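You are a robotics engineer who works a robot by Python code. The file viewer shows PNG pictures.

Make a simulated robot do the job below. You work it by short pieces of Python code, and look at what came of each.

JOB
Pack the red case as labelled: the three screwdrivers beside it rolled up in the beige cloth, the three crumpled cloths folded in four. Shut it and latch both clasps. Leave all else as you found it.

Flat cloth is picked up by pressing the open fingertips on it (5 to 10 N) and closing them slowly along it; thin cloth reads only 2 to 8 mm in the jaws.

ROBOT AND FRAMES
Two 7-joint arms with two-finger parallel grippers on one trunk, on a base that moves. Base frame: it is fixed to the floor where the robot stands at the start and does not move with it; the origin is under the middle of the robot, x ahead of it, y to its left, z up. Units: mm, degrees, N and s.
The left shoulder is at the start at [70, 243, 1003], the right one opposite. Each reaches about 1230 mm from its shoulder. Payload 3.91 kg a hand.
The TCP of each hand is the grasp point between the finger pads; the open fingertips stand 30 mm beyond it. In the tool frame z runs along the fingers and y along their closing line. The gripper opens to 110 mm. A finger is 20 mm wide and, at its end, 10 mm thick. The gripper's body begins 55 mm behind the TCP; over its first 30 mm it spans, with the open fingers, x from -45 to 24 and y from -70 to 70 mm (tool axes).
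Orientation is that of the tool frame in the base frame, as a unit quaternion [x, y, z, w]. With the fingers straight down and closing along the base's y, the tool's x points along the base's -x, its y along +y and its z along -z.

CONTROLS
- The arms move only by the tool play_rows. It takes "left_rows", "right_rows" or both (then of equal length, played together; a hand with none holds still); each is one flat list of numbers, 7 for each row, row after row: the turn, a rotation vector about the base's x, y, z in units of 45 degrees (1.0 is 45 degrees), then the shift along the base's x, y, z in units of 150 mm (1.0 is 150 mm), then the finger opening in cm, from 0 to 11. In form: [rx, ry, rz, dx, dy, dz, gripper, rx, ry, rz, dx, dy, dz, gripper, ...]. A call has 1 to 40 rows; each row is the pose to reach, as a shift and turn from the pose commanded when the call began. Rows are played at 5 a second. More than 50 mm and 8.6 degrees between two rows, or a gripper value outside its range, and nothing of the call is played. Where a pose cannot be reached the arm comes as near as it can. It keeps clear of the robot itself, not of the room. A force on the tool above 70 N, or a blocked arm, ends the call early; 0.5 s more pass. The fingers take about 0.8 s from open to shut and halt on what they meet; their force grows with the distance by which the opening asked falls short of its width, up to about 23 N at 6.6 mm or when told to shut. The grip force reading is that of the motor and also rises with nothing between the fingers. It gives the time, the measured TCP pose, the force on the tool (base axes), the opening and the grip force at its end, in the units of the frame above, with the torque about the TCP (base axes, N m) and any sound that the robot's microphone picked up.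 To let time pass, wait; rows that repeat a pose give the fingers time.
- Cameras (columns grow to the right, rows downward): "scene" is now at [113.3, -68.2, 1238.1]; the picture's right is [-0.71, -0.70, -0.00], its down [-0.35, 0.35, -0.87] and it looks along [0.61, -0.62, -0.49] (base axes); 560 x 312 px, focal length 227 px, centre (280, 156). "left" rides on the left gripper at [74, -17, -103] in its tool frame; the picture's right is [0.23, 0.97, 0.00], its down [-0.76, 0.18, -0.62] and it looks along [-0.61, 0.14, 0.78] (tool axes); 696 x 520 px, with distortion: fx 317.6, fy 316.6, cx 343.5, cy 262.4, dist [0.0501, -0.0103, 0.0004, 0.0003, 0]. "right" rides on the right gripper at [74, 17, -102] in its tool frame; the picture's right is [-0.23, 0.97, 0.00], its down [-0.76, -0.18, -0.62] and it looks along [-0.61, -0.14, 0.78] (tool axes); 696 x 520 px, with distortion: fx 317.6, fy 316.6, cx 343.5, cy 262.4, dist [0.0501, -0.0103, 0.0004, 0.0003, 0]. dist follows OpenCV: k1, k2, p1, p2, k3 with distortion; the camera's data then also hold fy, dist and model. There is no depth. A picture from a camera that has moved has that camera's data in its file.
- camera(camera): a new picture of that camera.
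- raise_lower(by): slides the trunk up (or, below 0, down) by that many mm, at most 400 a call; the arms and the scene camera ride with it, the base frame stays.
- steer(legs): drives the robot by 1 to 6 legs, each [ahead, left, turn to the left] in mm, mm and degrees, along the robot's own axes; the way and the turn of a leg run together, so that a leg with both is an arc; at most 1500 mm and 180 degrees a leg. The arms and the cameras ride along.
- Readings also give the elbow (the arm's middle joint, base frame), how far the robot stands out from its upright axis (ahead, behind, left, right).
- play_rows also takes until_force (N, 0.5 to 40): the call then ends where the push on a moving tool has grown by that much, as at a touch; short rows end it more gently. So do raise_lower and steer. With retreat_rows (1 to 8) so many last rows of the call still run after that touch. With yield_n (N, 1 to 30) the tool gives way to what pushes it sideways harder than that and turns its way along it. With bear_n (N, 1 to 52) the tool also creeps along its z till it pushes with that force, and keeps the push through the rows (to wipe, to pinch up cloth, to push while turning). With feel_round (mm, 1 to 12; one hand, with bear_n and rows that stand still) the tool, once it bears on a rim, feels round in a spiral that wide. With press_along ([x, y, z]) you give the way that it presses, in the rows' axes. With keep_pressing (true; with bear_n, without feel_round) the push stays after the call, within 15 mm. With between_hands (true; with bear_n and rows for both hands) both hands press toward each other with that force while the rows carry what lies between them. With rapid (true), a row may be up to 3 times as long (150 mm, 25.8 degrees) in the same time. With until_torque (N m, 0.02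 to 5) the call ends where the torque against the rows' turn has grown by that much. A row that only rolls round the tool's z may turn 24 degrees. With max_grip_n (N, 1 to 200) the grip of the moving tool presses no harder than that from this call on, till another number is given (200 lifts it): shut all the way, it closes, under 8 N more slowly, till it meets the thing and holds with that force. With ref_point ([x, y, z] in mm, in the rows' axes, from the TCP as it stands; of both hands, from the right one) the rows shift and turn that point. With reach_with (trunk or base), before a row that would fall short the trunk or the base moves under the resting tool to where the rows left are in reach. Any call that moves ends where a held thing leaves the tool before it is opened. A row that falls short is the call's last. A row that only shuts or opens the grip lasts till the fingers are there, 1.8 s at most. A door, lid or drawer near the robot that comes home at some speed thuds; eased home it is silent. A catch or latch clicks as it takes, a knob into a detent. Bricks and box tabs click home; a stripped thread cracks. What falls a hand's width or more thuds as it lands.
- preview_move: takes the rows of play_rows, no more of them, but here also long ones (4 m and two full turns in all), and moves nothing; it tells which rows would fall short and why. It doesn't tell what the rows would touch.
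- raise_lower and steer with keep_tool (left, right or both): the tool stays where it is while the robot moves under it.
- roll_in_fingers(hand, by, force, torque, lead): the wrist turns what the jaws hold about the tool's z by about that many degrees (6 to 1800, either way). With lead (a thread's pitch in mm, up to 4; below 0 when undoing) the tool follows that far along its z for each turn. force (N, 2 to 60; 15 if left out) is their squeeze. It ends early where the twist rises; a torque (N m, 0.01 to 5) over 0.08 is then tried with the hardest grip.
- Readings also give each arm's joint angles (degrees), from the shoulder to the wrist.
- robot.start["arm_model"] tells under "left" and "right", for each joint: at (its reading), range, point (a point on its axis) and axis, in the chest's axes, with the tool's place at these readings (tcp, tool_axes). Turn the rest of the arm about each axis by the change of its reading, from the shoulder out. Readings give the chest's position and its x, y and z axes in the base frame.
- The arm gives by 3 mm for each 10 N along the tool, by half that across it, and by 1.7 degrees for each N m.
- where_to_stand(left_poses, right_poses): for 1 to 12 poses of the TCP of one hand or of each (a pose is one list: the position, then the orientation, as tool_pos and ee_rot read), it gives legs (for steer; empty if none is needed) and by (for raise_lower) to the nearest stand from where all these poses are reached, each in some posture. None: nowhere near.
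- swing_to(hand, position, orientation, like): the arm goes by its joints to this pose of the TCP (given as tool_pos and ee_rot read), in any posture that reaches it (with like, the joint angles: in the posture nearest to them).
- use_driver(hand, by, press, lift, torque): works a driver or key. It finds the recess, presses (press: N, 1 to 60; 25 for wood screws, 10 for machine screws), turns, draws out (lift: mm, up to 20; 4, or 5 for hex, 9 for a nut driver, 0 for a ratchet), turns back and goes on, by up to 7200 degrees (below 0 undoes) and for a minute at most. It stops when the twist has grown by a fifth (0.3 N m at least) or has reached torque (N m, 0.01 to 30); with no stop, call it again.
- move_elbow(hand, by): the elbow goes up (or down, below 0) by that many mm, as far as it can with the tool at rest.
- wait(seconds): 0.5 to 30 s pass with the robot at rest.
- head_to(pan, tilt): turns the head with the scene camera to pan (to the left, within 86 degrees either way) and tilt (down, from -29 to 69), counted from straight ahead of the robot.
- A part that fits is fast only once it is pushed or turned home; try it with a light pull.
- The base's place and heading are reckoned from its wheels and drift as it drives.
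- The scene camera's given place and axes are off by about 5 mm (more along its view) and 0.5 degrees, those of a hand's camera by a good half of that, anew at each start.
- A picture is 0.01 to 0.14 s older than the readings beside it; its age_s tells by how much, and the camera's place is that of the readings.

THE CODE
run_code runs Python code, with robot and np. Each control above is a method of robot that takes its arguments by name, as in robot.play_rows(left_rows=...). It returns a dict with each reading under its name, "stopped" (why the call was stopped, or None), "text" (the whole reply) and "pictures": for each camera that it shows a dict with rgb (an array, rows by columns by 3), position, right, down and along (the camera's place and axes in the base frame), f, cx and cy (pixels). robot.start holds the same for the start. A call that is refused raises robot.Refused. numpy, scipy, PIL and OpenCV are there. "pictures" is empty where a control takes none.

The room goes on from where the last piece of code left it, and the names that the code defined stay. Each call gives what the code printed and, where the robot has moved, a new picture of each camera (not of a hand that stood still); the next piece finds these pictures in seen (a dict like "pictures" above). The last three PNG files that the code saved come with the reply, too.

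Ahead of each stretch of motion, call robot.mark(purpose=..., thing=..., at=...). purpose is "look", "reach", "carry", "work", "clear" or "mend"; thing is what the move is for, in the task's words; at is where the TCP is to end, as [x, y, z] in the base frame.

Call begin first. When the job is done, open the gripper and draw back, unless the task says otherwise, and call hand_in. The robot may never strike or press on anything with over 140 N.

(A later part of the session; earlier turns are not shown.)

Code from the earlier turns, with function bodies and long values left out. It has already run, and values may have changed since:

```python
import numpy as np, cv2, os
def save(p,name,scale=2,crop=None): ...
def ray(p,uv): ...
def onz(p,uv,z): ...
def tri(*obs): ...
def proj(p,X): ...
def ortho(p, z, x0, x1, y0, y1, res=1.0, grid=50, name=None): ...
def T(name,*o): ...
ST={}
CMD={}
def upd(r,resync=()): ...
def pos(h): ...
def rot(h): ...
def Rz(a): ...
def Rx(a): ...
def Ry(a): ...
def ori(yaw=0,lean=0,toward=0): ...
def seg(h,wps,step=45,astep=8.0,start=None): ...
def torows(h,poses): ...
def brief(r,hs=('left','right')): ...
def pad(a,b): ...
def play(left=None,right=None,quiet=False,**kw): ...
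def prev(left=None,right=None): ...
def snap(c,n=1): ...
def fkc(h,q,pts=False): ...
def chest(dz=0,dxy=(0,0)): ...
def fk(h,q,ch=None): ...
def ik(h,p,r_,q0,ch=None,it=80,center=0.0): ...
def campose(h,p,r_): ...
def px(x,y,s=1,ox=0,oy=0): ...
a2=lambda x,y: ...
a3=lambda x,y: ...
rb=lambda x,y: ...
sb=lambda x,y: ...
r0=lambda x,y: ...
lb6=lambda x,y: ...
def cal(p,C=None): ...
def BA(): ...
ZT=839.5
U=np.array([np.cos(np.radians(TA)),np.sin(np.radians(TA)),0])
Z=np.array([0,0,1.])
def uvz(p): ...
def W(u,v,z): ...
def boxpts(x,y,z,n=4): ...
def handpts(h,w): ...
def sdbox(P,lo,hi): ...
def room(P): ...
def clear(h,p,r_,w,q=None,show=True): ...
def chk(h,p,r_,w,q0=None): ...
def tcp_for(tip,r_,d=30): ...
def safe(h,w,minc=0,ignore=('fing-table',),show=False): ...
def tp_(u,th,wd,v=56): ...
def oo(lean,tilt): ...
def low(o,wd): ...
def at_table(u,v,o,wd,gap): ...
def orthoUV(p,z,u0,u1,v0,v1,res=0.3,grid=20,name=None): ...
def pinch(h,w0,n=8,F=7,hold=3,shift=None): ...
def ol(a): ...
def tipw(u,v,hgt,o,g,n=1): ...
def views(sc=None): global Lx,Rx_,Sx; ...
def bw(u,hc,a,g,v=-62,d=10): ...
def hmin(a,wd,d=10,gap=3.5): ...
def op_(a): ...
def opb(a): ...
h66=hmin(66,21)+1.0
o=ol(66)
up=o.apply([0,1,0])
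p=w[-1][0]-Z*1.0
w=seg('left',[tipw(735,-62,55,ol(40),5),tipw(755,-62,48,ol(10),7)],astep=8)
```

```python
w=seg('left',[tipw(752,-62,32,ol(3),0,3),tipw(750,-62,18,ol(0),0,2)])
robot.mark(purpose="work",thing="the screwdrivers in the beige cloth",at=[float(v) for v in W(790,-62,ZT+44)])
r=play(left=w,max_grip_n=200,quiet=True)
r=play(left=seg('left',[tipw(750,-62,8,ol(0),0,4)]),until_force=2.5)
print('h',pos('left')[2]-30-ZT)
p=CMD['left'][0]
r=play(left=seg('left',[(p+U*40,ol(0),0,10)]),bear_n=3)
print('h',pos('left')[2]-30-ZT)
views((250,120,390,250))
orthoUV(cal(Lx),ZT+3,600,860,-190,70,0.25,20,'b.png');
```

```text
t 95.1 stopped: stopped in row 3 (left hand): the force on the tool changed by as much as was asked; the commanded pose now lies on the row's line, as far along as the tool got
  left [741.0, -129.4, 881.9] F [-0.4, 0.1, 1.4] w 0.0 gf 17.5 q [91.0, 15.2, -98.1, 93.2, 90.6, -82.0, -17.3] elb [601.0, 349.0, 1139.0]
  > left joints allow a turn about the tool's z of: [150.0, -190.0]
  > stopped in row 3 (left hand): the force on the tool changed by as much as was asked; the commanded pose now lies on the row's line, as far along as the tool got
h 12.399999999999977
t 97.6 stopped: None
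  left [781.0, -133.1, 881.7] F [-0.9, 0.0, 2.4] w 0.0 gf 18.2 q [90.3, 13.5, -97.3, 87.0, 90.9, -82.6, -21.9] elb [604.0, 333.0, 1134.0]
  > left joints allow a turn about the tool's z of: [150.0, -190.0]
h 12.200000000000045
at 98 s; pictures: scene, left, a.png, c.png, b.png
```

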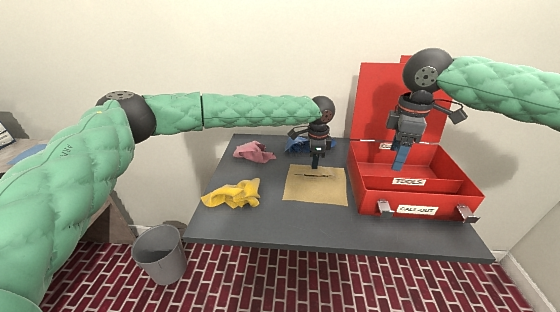

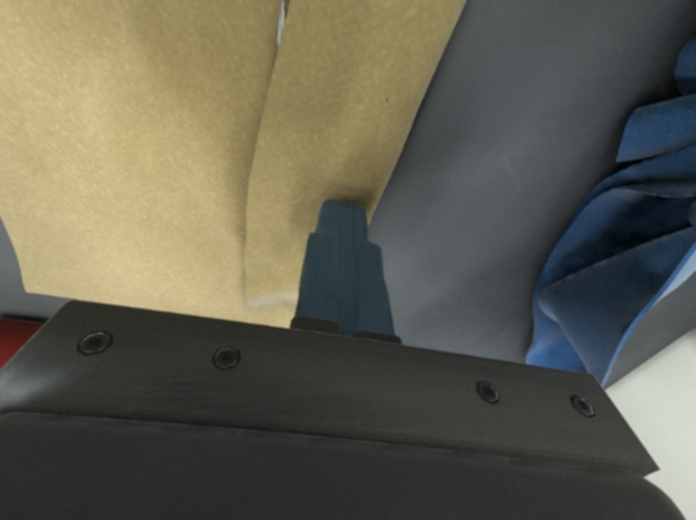

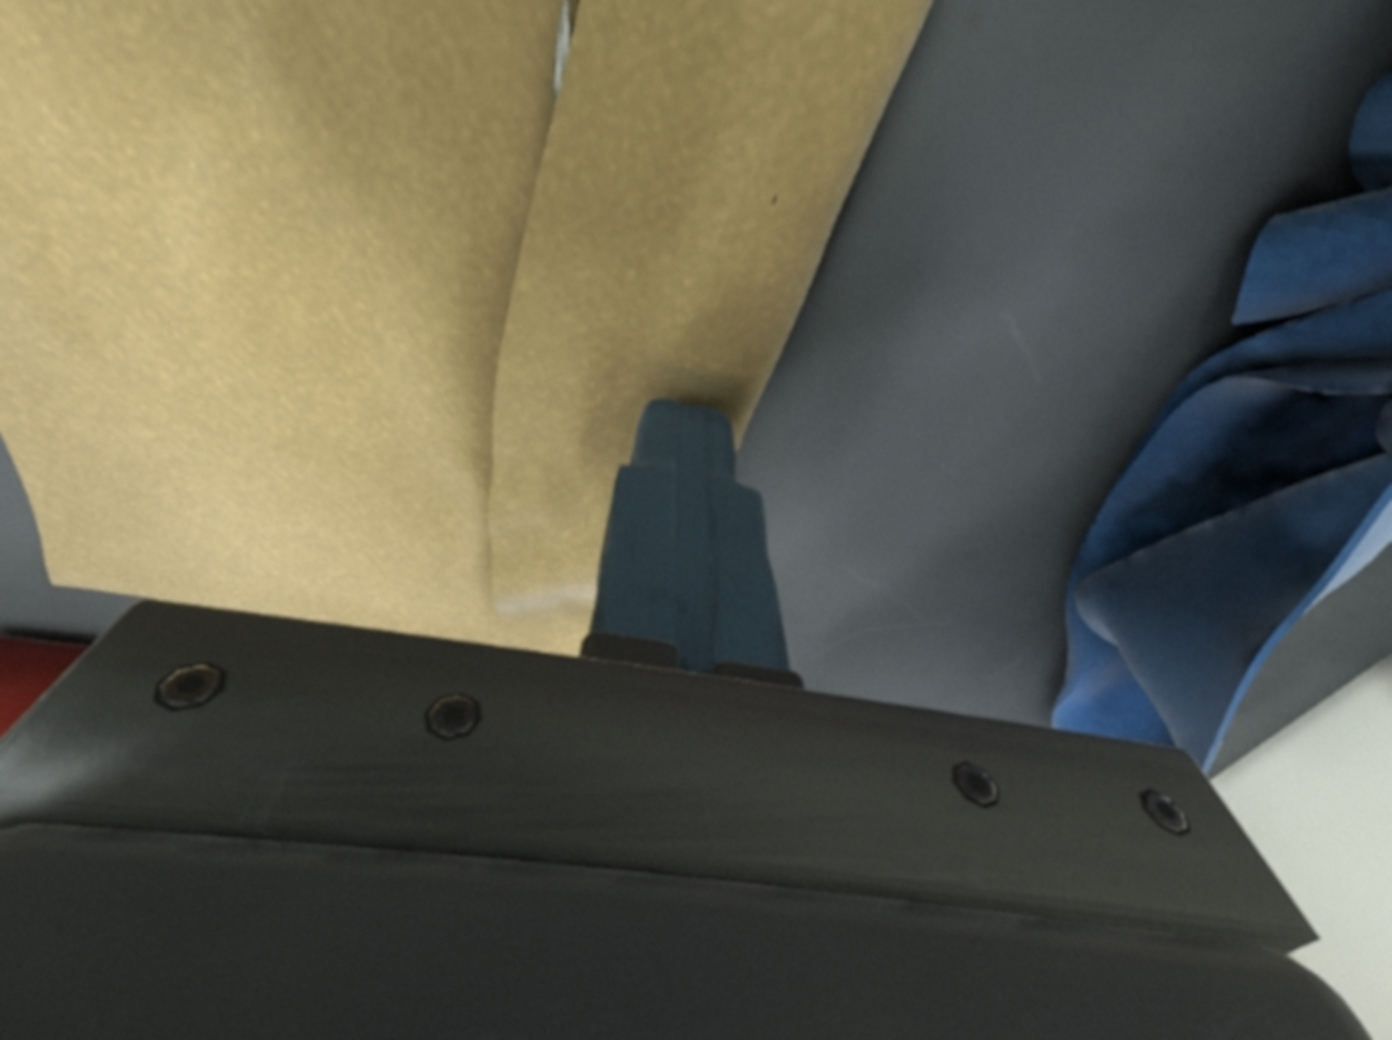

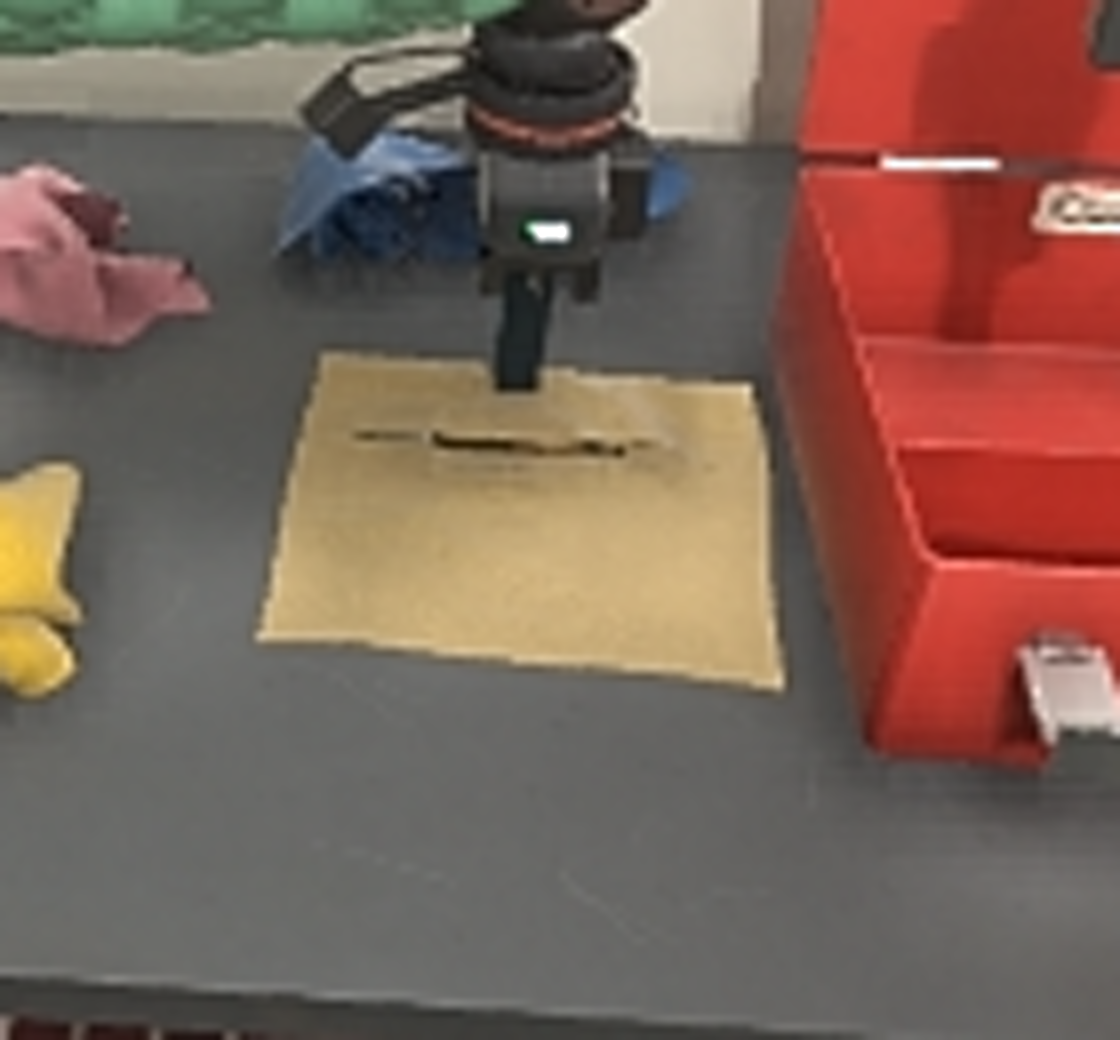

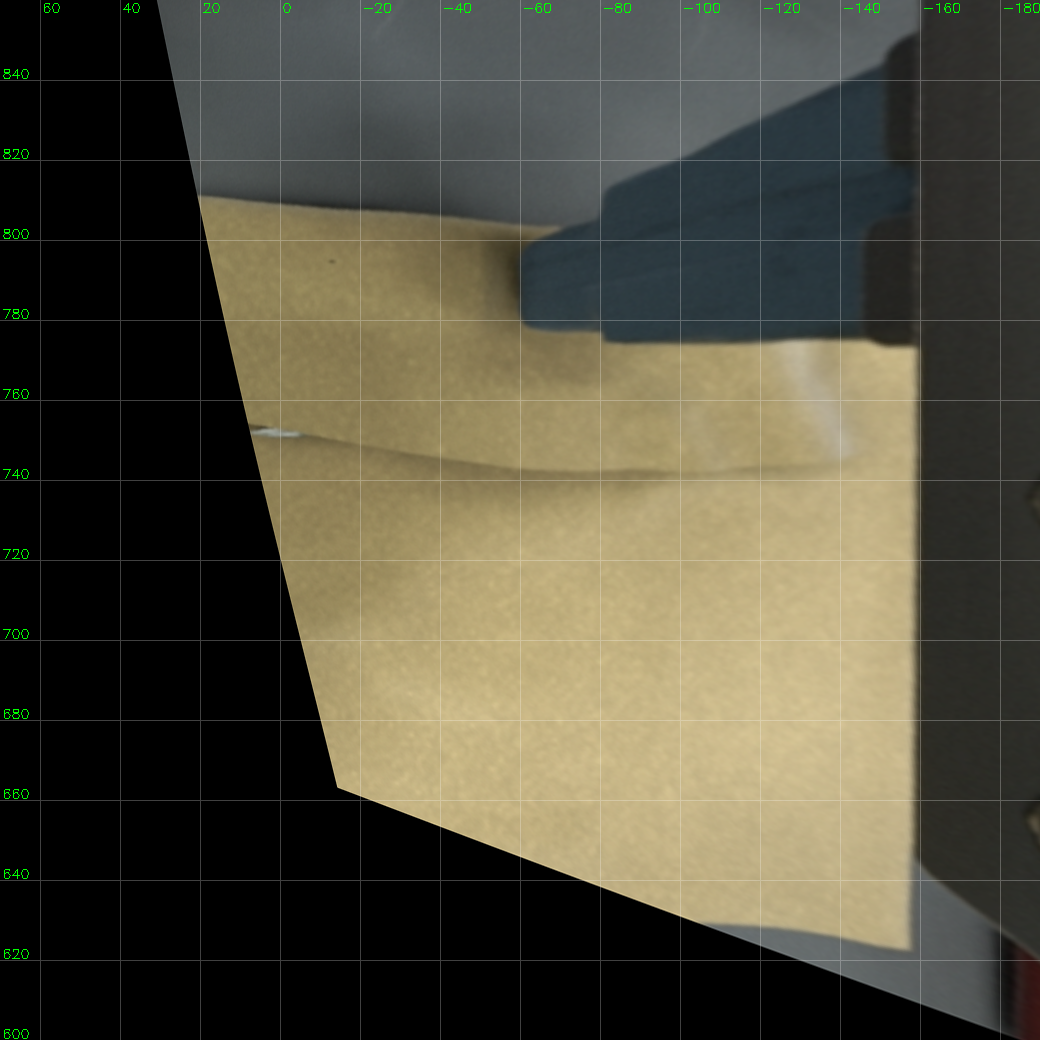

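```python
w=seg('left',[tipw(786,-62,32,ol(0),0.5,1),tipw(700,-62,35,ol(0),3.0,3),tipw(654,-62,15,ol(0),3.0,2),tipw(654,-62,3,ol(0),3.0,2)])
safe('left',w,1)
robot.mark(purpose="reach",thing="the beige cloth",at=[float(v) for v in w[-1][0]])
r=play(left=w,quiet=True)
r=pinch('left',3.0,n=7)
w=seg('left',[tipw(645,-62,6,ol(0),0,1),tipw(560,-62,8,ol(0),0,6)])
robot.mark(purpose="work",thing="the beige cloth",at=[float(v) for v in w[-1][0]])
r=play(left=w)
views((250,140,390,270))
```

```text
left rows 8 worst ('body-lid', np.float64(76.2324900045808), 0) ikerr 0.0 qend [ 91.  18. -99. 106.  88. -82.  -6.]
t 102.8 stopped: None
  left [645.1, -121.3, 871.1] F [0.2, 0.2, 7.1] w 4.3 gf 23.0 q [90.5, 17.7, -98.6, 106.2, 88.2, -81.9, -6.7] elb [596.0, 372.0, 1133.0]
  > left joints allow a turn about the tool's z of: [160.0, -180.0]
t 104.6 stopped: None
  left [552.4, -111.8, 874.9] F [-0.3, -0.3, -0.5] w 1.7 gf 22.7 q [90.4, 19.1, -98.7, 117.8, 86.3, -81.9, 3.7] elb [593.0, 385.0, 1133.0]
  > left joints allow a turn about the tool's z of: [170.0, -170.0]
at 105 s; pictures: scene, left, a.png, b.png, c.png
```

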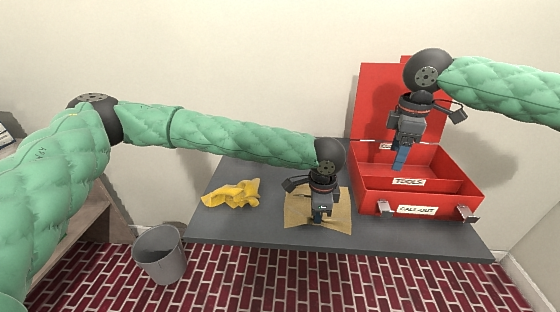

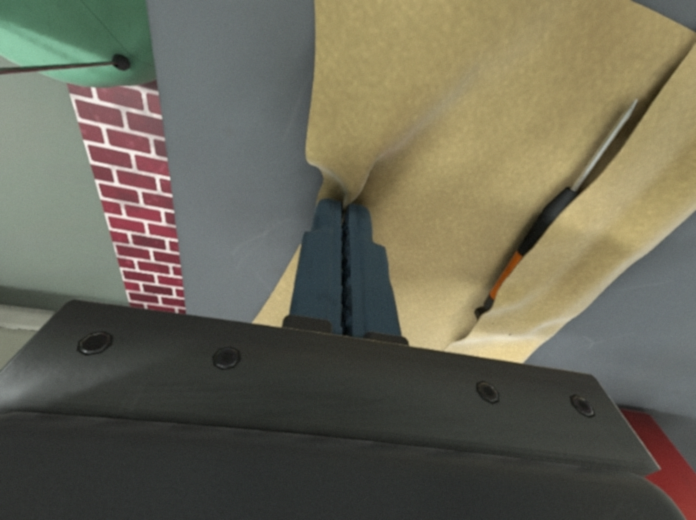

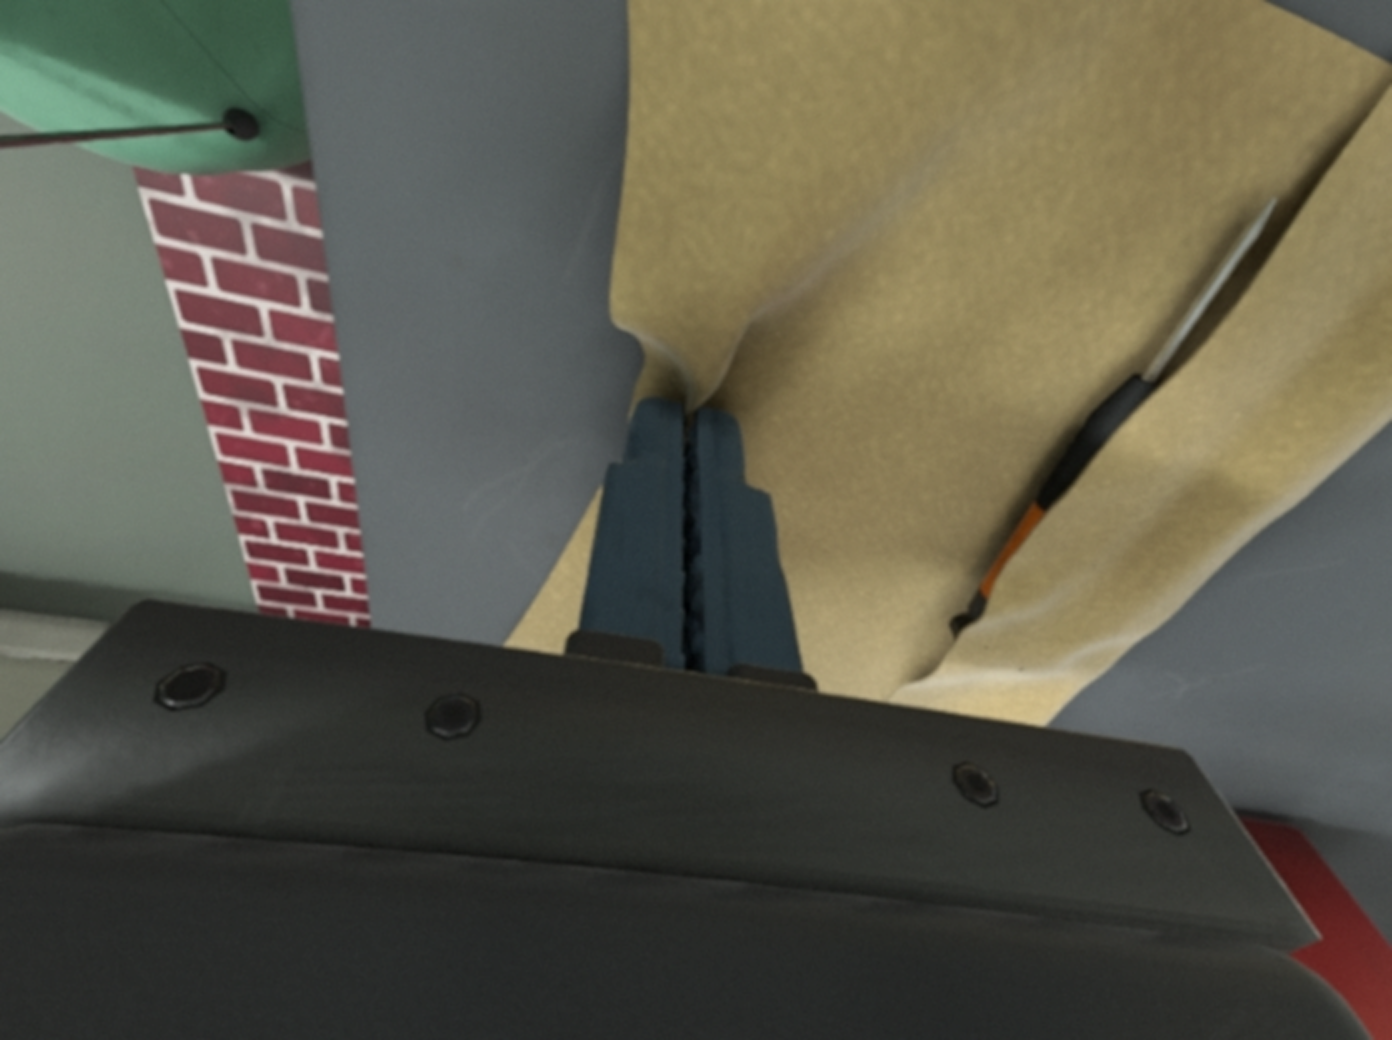

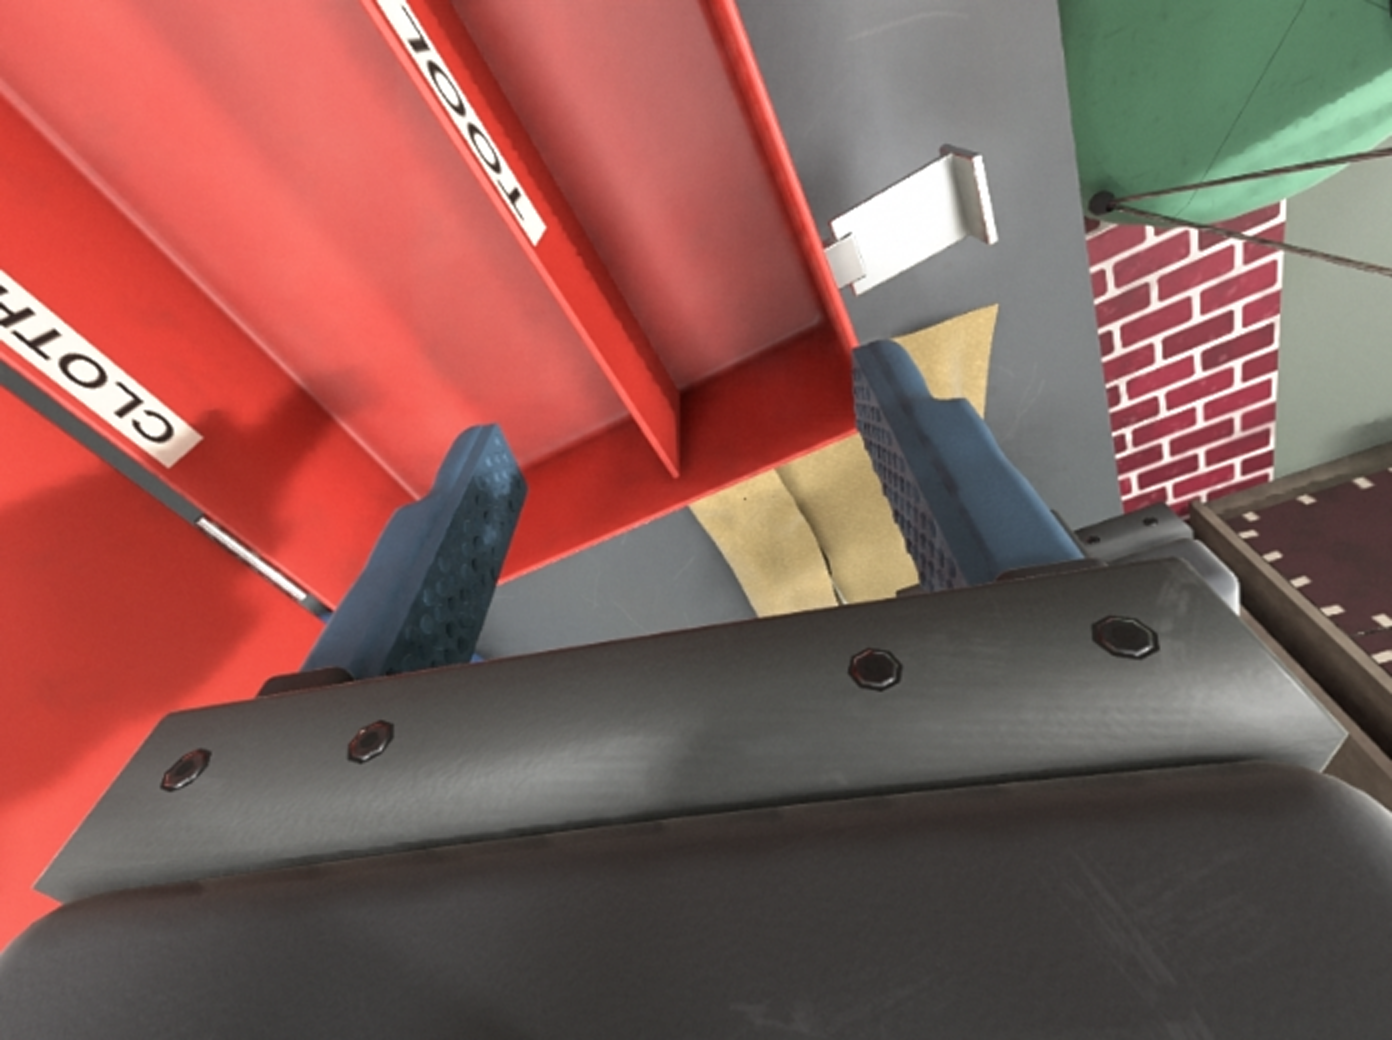

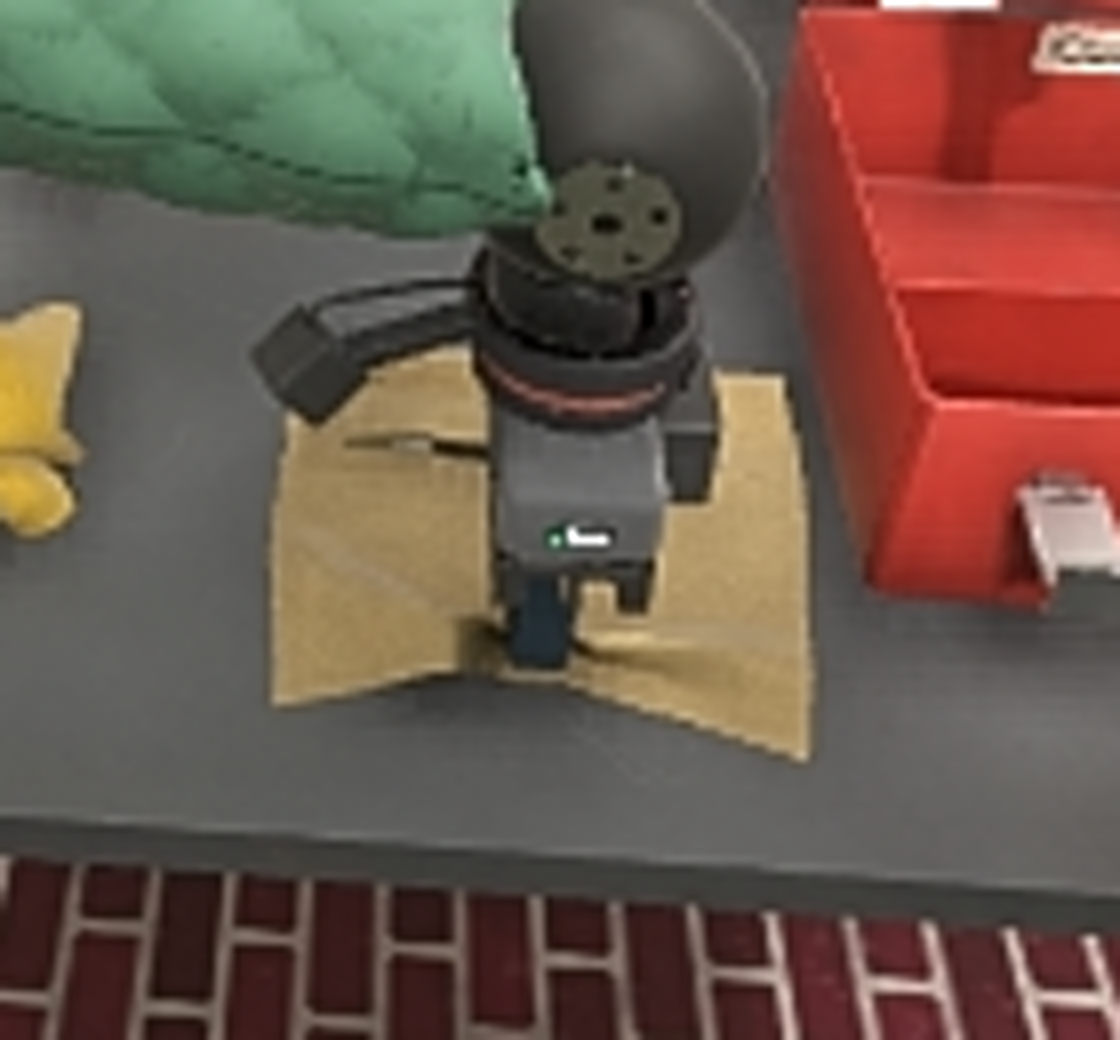

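```python
c=cal(Lx);print([uvz(onz(c,a2(*uv),ZT+7)).round(1) for uv in((1275,202),(1147,378),(1035,515),(960,625))])
w=[]
for th,R,a in((15,82,-4),(32,81,-10),(50,80,-17),(68,78,-25),(86,75,-32),(104,72,-40),(122,69,-46),(138,66,-50),(152,66,-52)):
    t=np.radians(th);w.append(tipw(643-R*np.cos(t),-62,3+R*np.sin(t),ol(a),0,1))
w=seg('left',w,astep=8.3)
safe('left',w,1)
robot.mark(purpose="work",thing="the beige cloth",at=[float(v) for v in w[-1][0]])
r=play(left=w)
views((250,140,390,270))
```

```text
[array([651.1,   7.2, 846.5]), array([652.1, -27.2, 846.5]), array([650. , -65.9, 846.5]), array([ 651.4, -107.5,  846.5])]
left rows 9 worst ('body-table', np.float64(41.39973559096654), 8) ikerr 0.0 qend [  83.    8.  -93.   71.  130. -111.  -26.]
t 107.0 stopped: None
  left [716.7, -127.0, 888.6] F [-0.5, 0.3, -0.3] w 1.7 gf 23.0 q [84.4, 8.4, -96.0, 70.7, 132.1, -108.9, -27.8] elb [607.0, 285.0, 1079.0]
  > left joints allow a turn about the tool's z of: [150.0, -220.0]
at 107 s; pictures: scene, left, a.png, b.png, c.png
```

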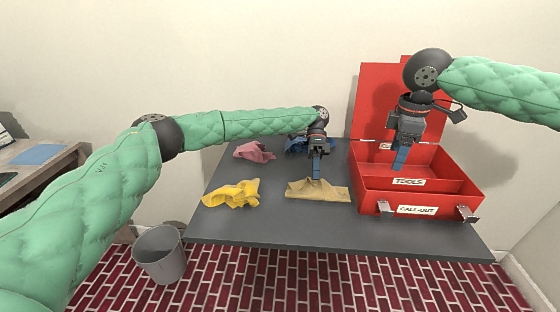

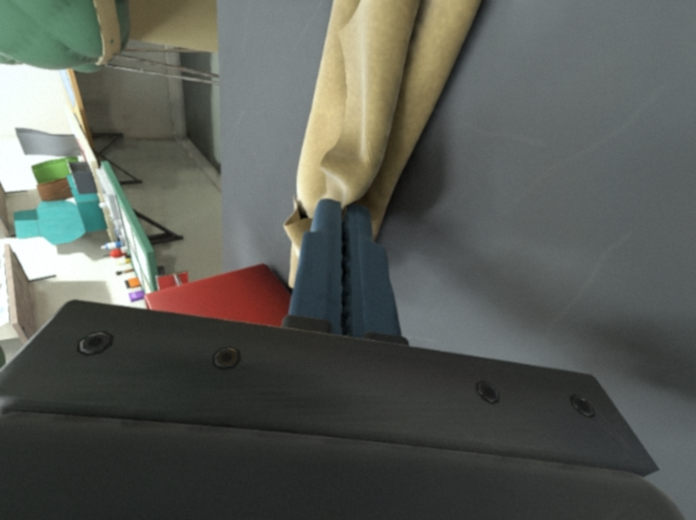

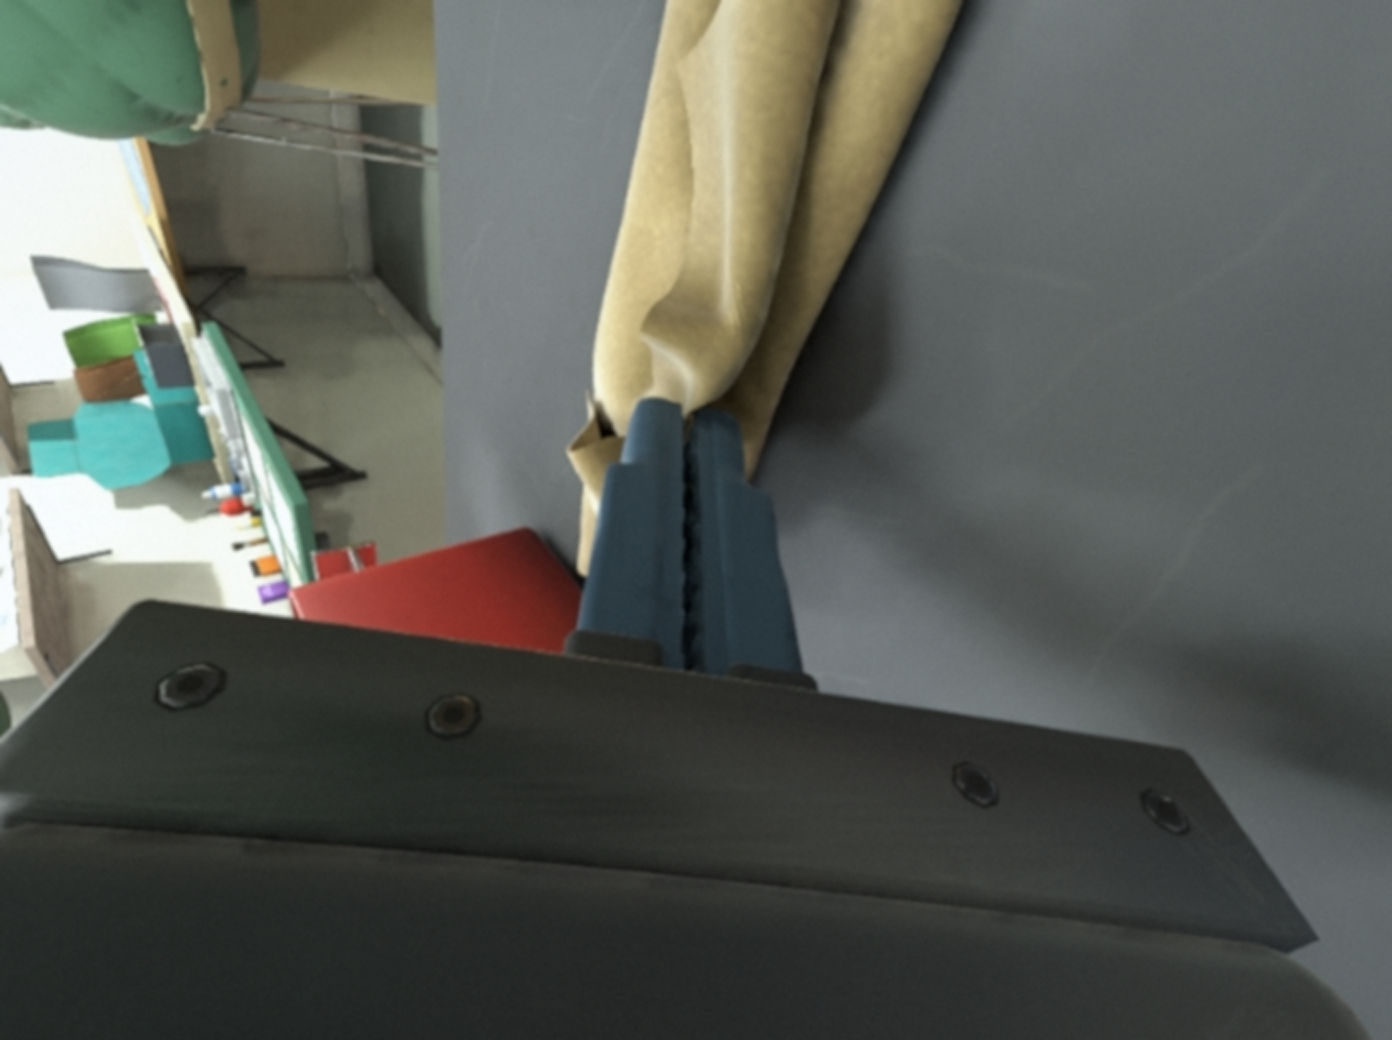

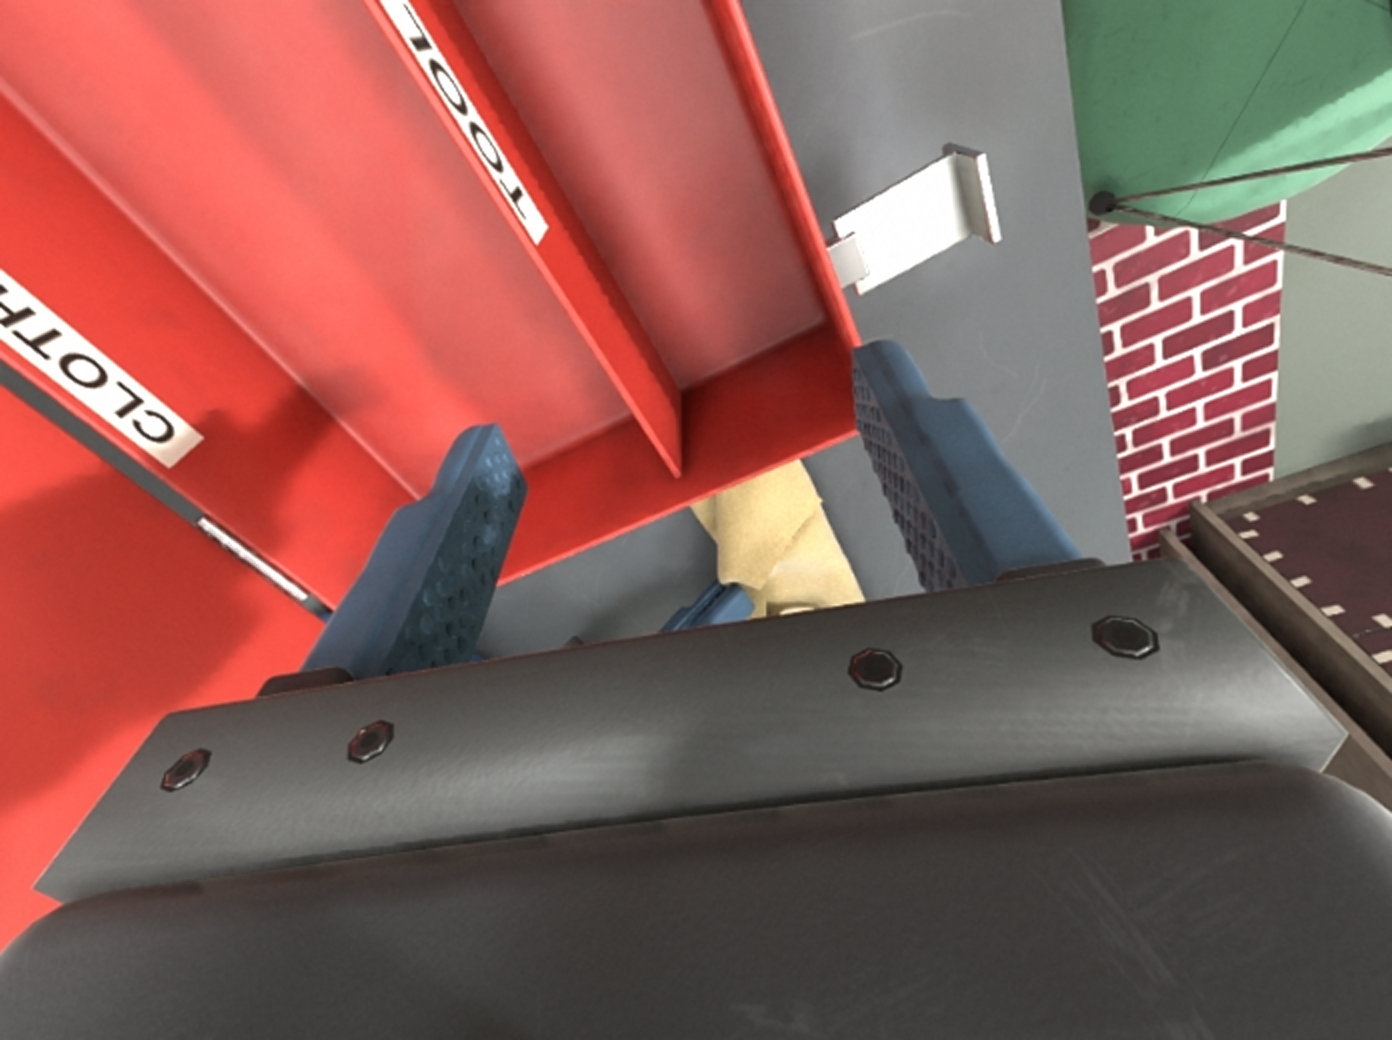

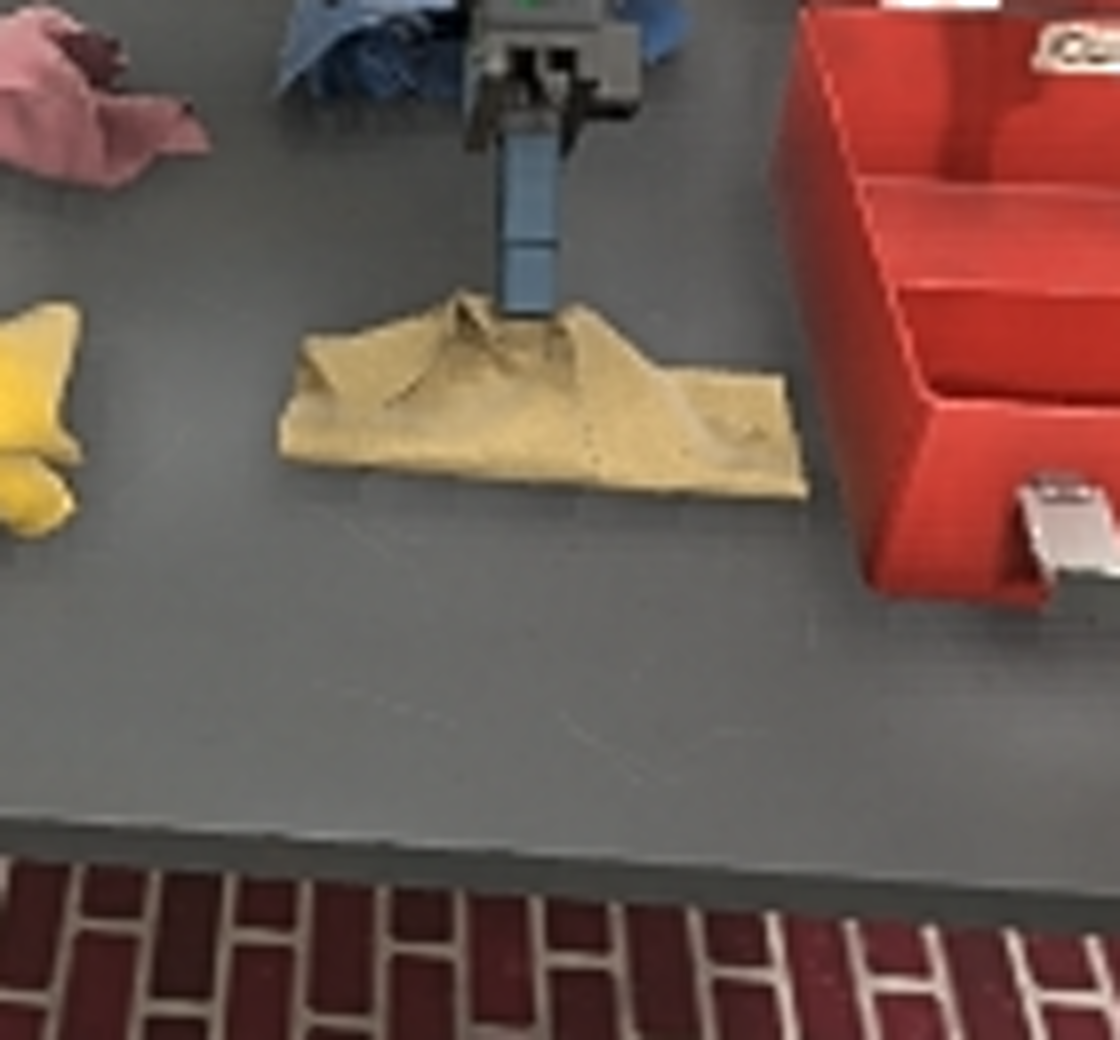

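```python
w=seg('left',[tipw(718,-62,30,ol(-52),0,1),tipw(735,-62,24,ol(-52),0,1),tipw(748,-62,18,ol(-52),0,1),tipw(756,-62,14,ol(-50),0,1)])
safe('left',w,1)
r=play(left=w)
views((250,140,390,270))
```

```text
left rows 4 worst ('body-table', np.float64(24.97241356557413), 3) ikerr 0.3 qend [  84.    4.  -97.   60.  129. -112.  -34.]
t 108.4 stopped: None
  left [770.9, -131.5, 869.1] F [-0.6, 0.1, -0.1] w 1.7 gf 23.2 q [84.0, 4.1, -97.1, 59.4, 128.6, -111.8, -34.6] elb [608.0, 244.0, 1074.0]
  > left joints allow a turn about the tool's z of: [140.0, -220.0]
at 108 s; pictures: scene, left, a.png, b.png, c.png
```

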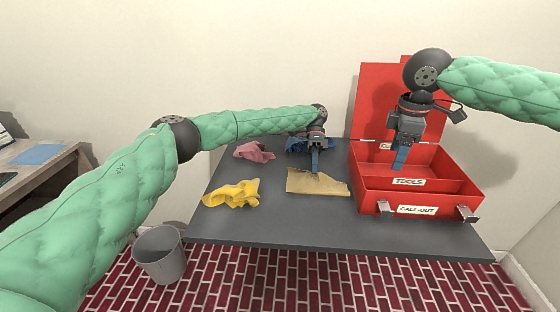

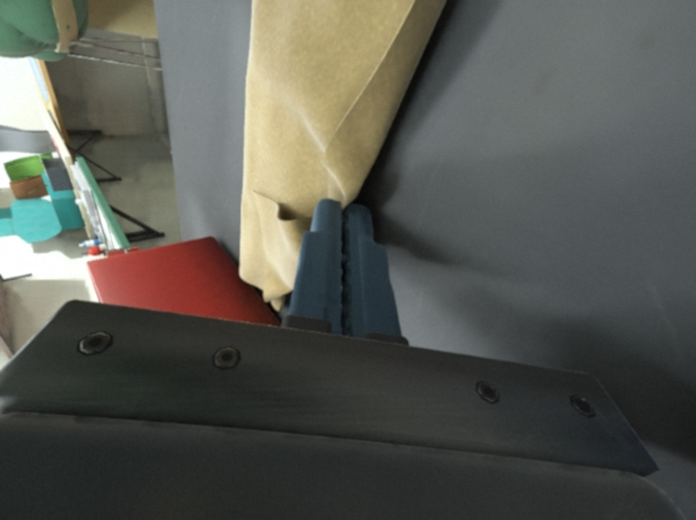

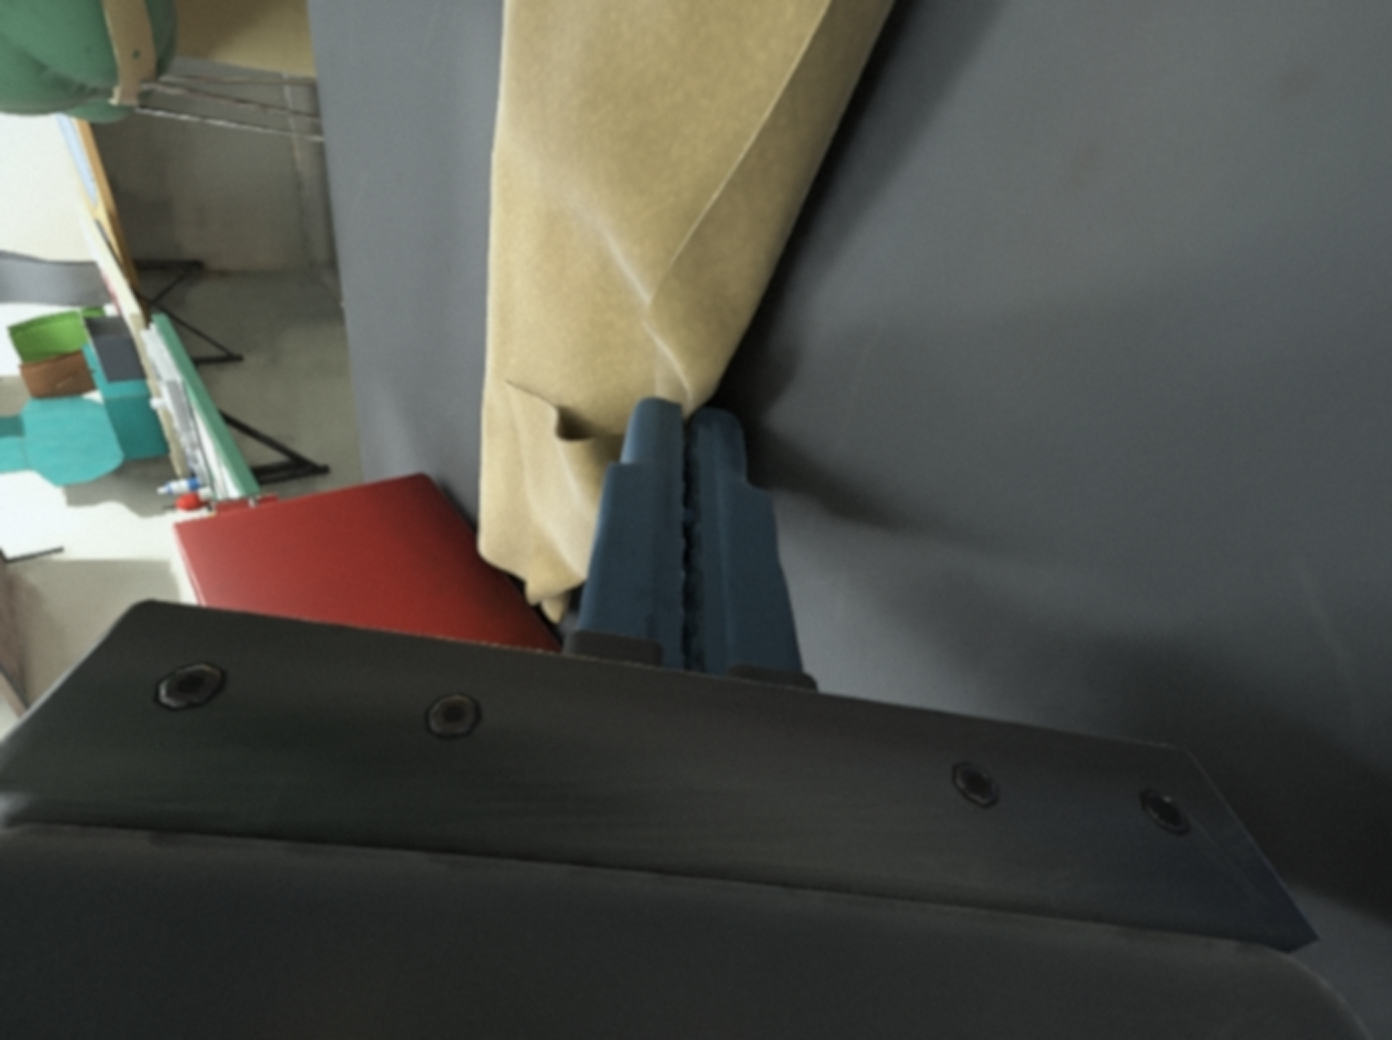

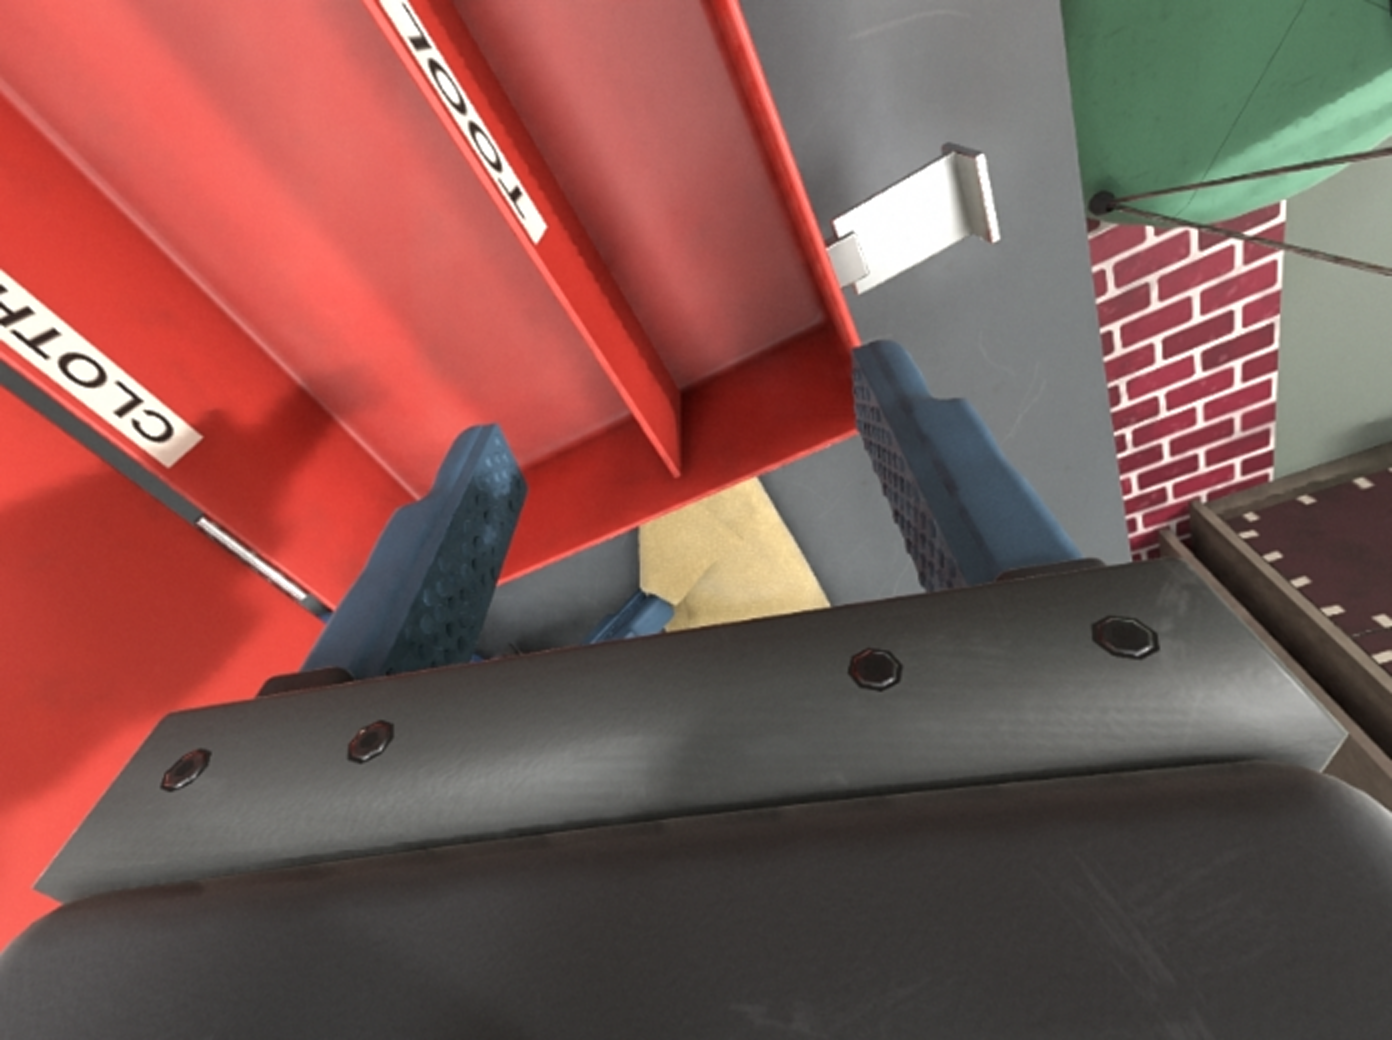

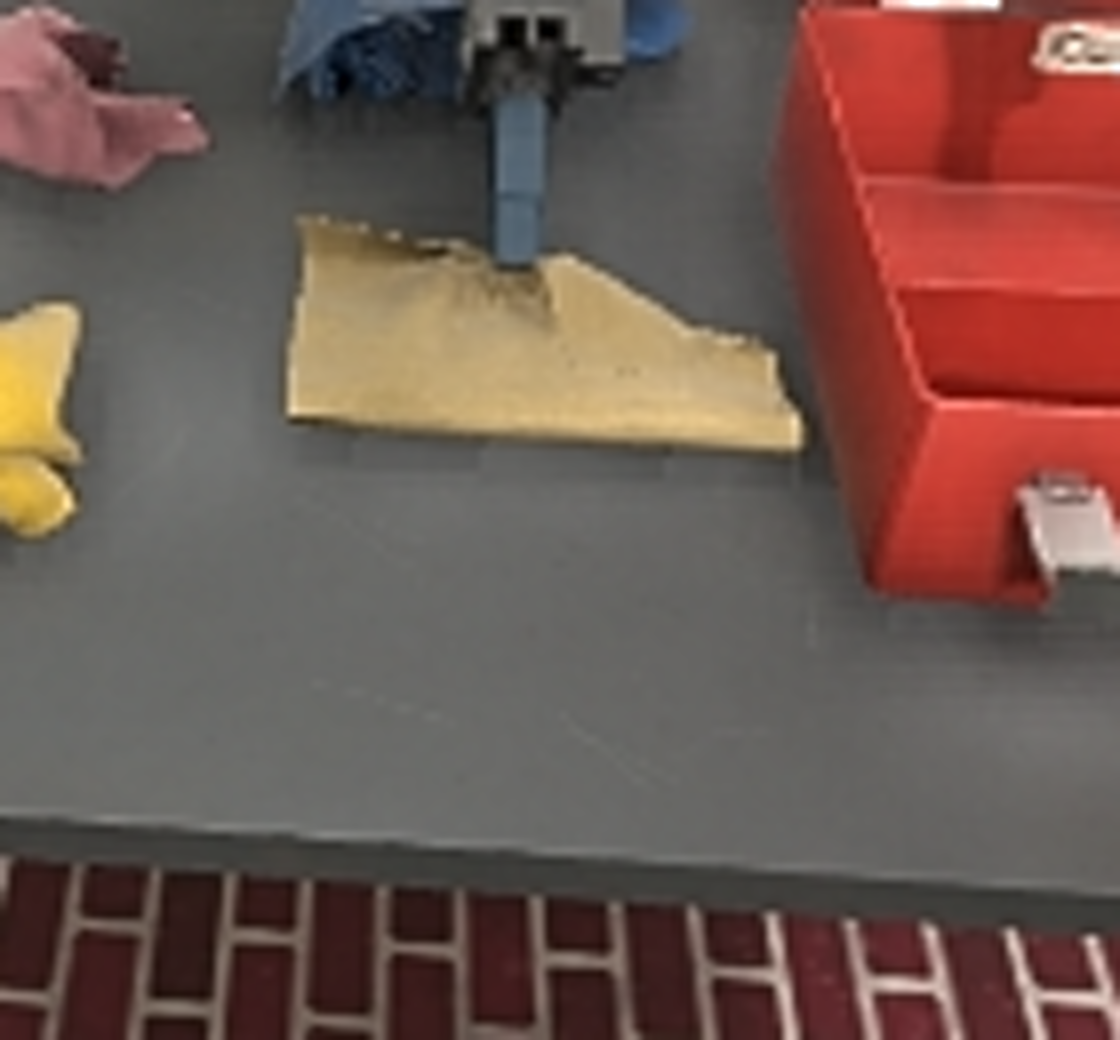

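```python
p=pos('left');o=ol(-50);up=-o.apply([0,1,0])
w=[(p+up*5,o,1.2),(p+up*10,o,2.4),(p+up*11+U*14+Z*1,o,2.6),(p+up*11+U*24+Z*14,ol(-44),3)]
w+=seg('left',[tipw(745,-85,65,ol(-12),4),tipw(715,-100,62,ol(0),4)],start=w[-1])
safe('left',w,1)
robot.mark(purpose="mend",thing="the beige cloth's turned corner",at=[float(v) for v in w[-1][0]])
r=play(left=w)
views((250,130,390,240))
orthoUV(cal(Lx),ZT+12,600,860,-190,70,0.25,20,'b.png');
```

```text
left rows 11 worst ('body-table', np.float64(25.119007490572812), 0) ikerr 0.1 qend [  98.   12. -101.   96.   97.  -80.  -12.]
t 111.1 stopped: None
  left [703.5, -163.1, 928.7] F [-0.1, -0.5, 0.0] w 39.9 gf 0.0 q [97.6, 12.4, -100.8, 96.1, 96.7, -79.7, -13.1] elb [602.0, 324.0, 1199.0]
  > left joints allow a turn about the tool's z of: [160.0, -210.0]
at 111 s; pictures: scene, left, a.png, c.png, b.png
```

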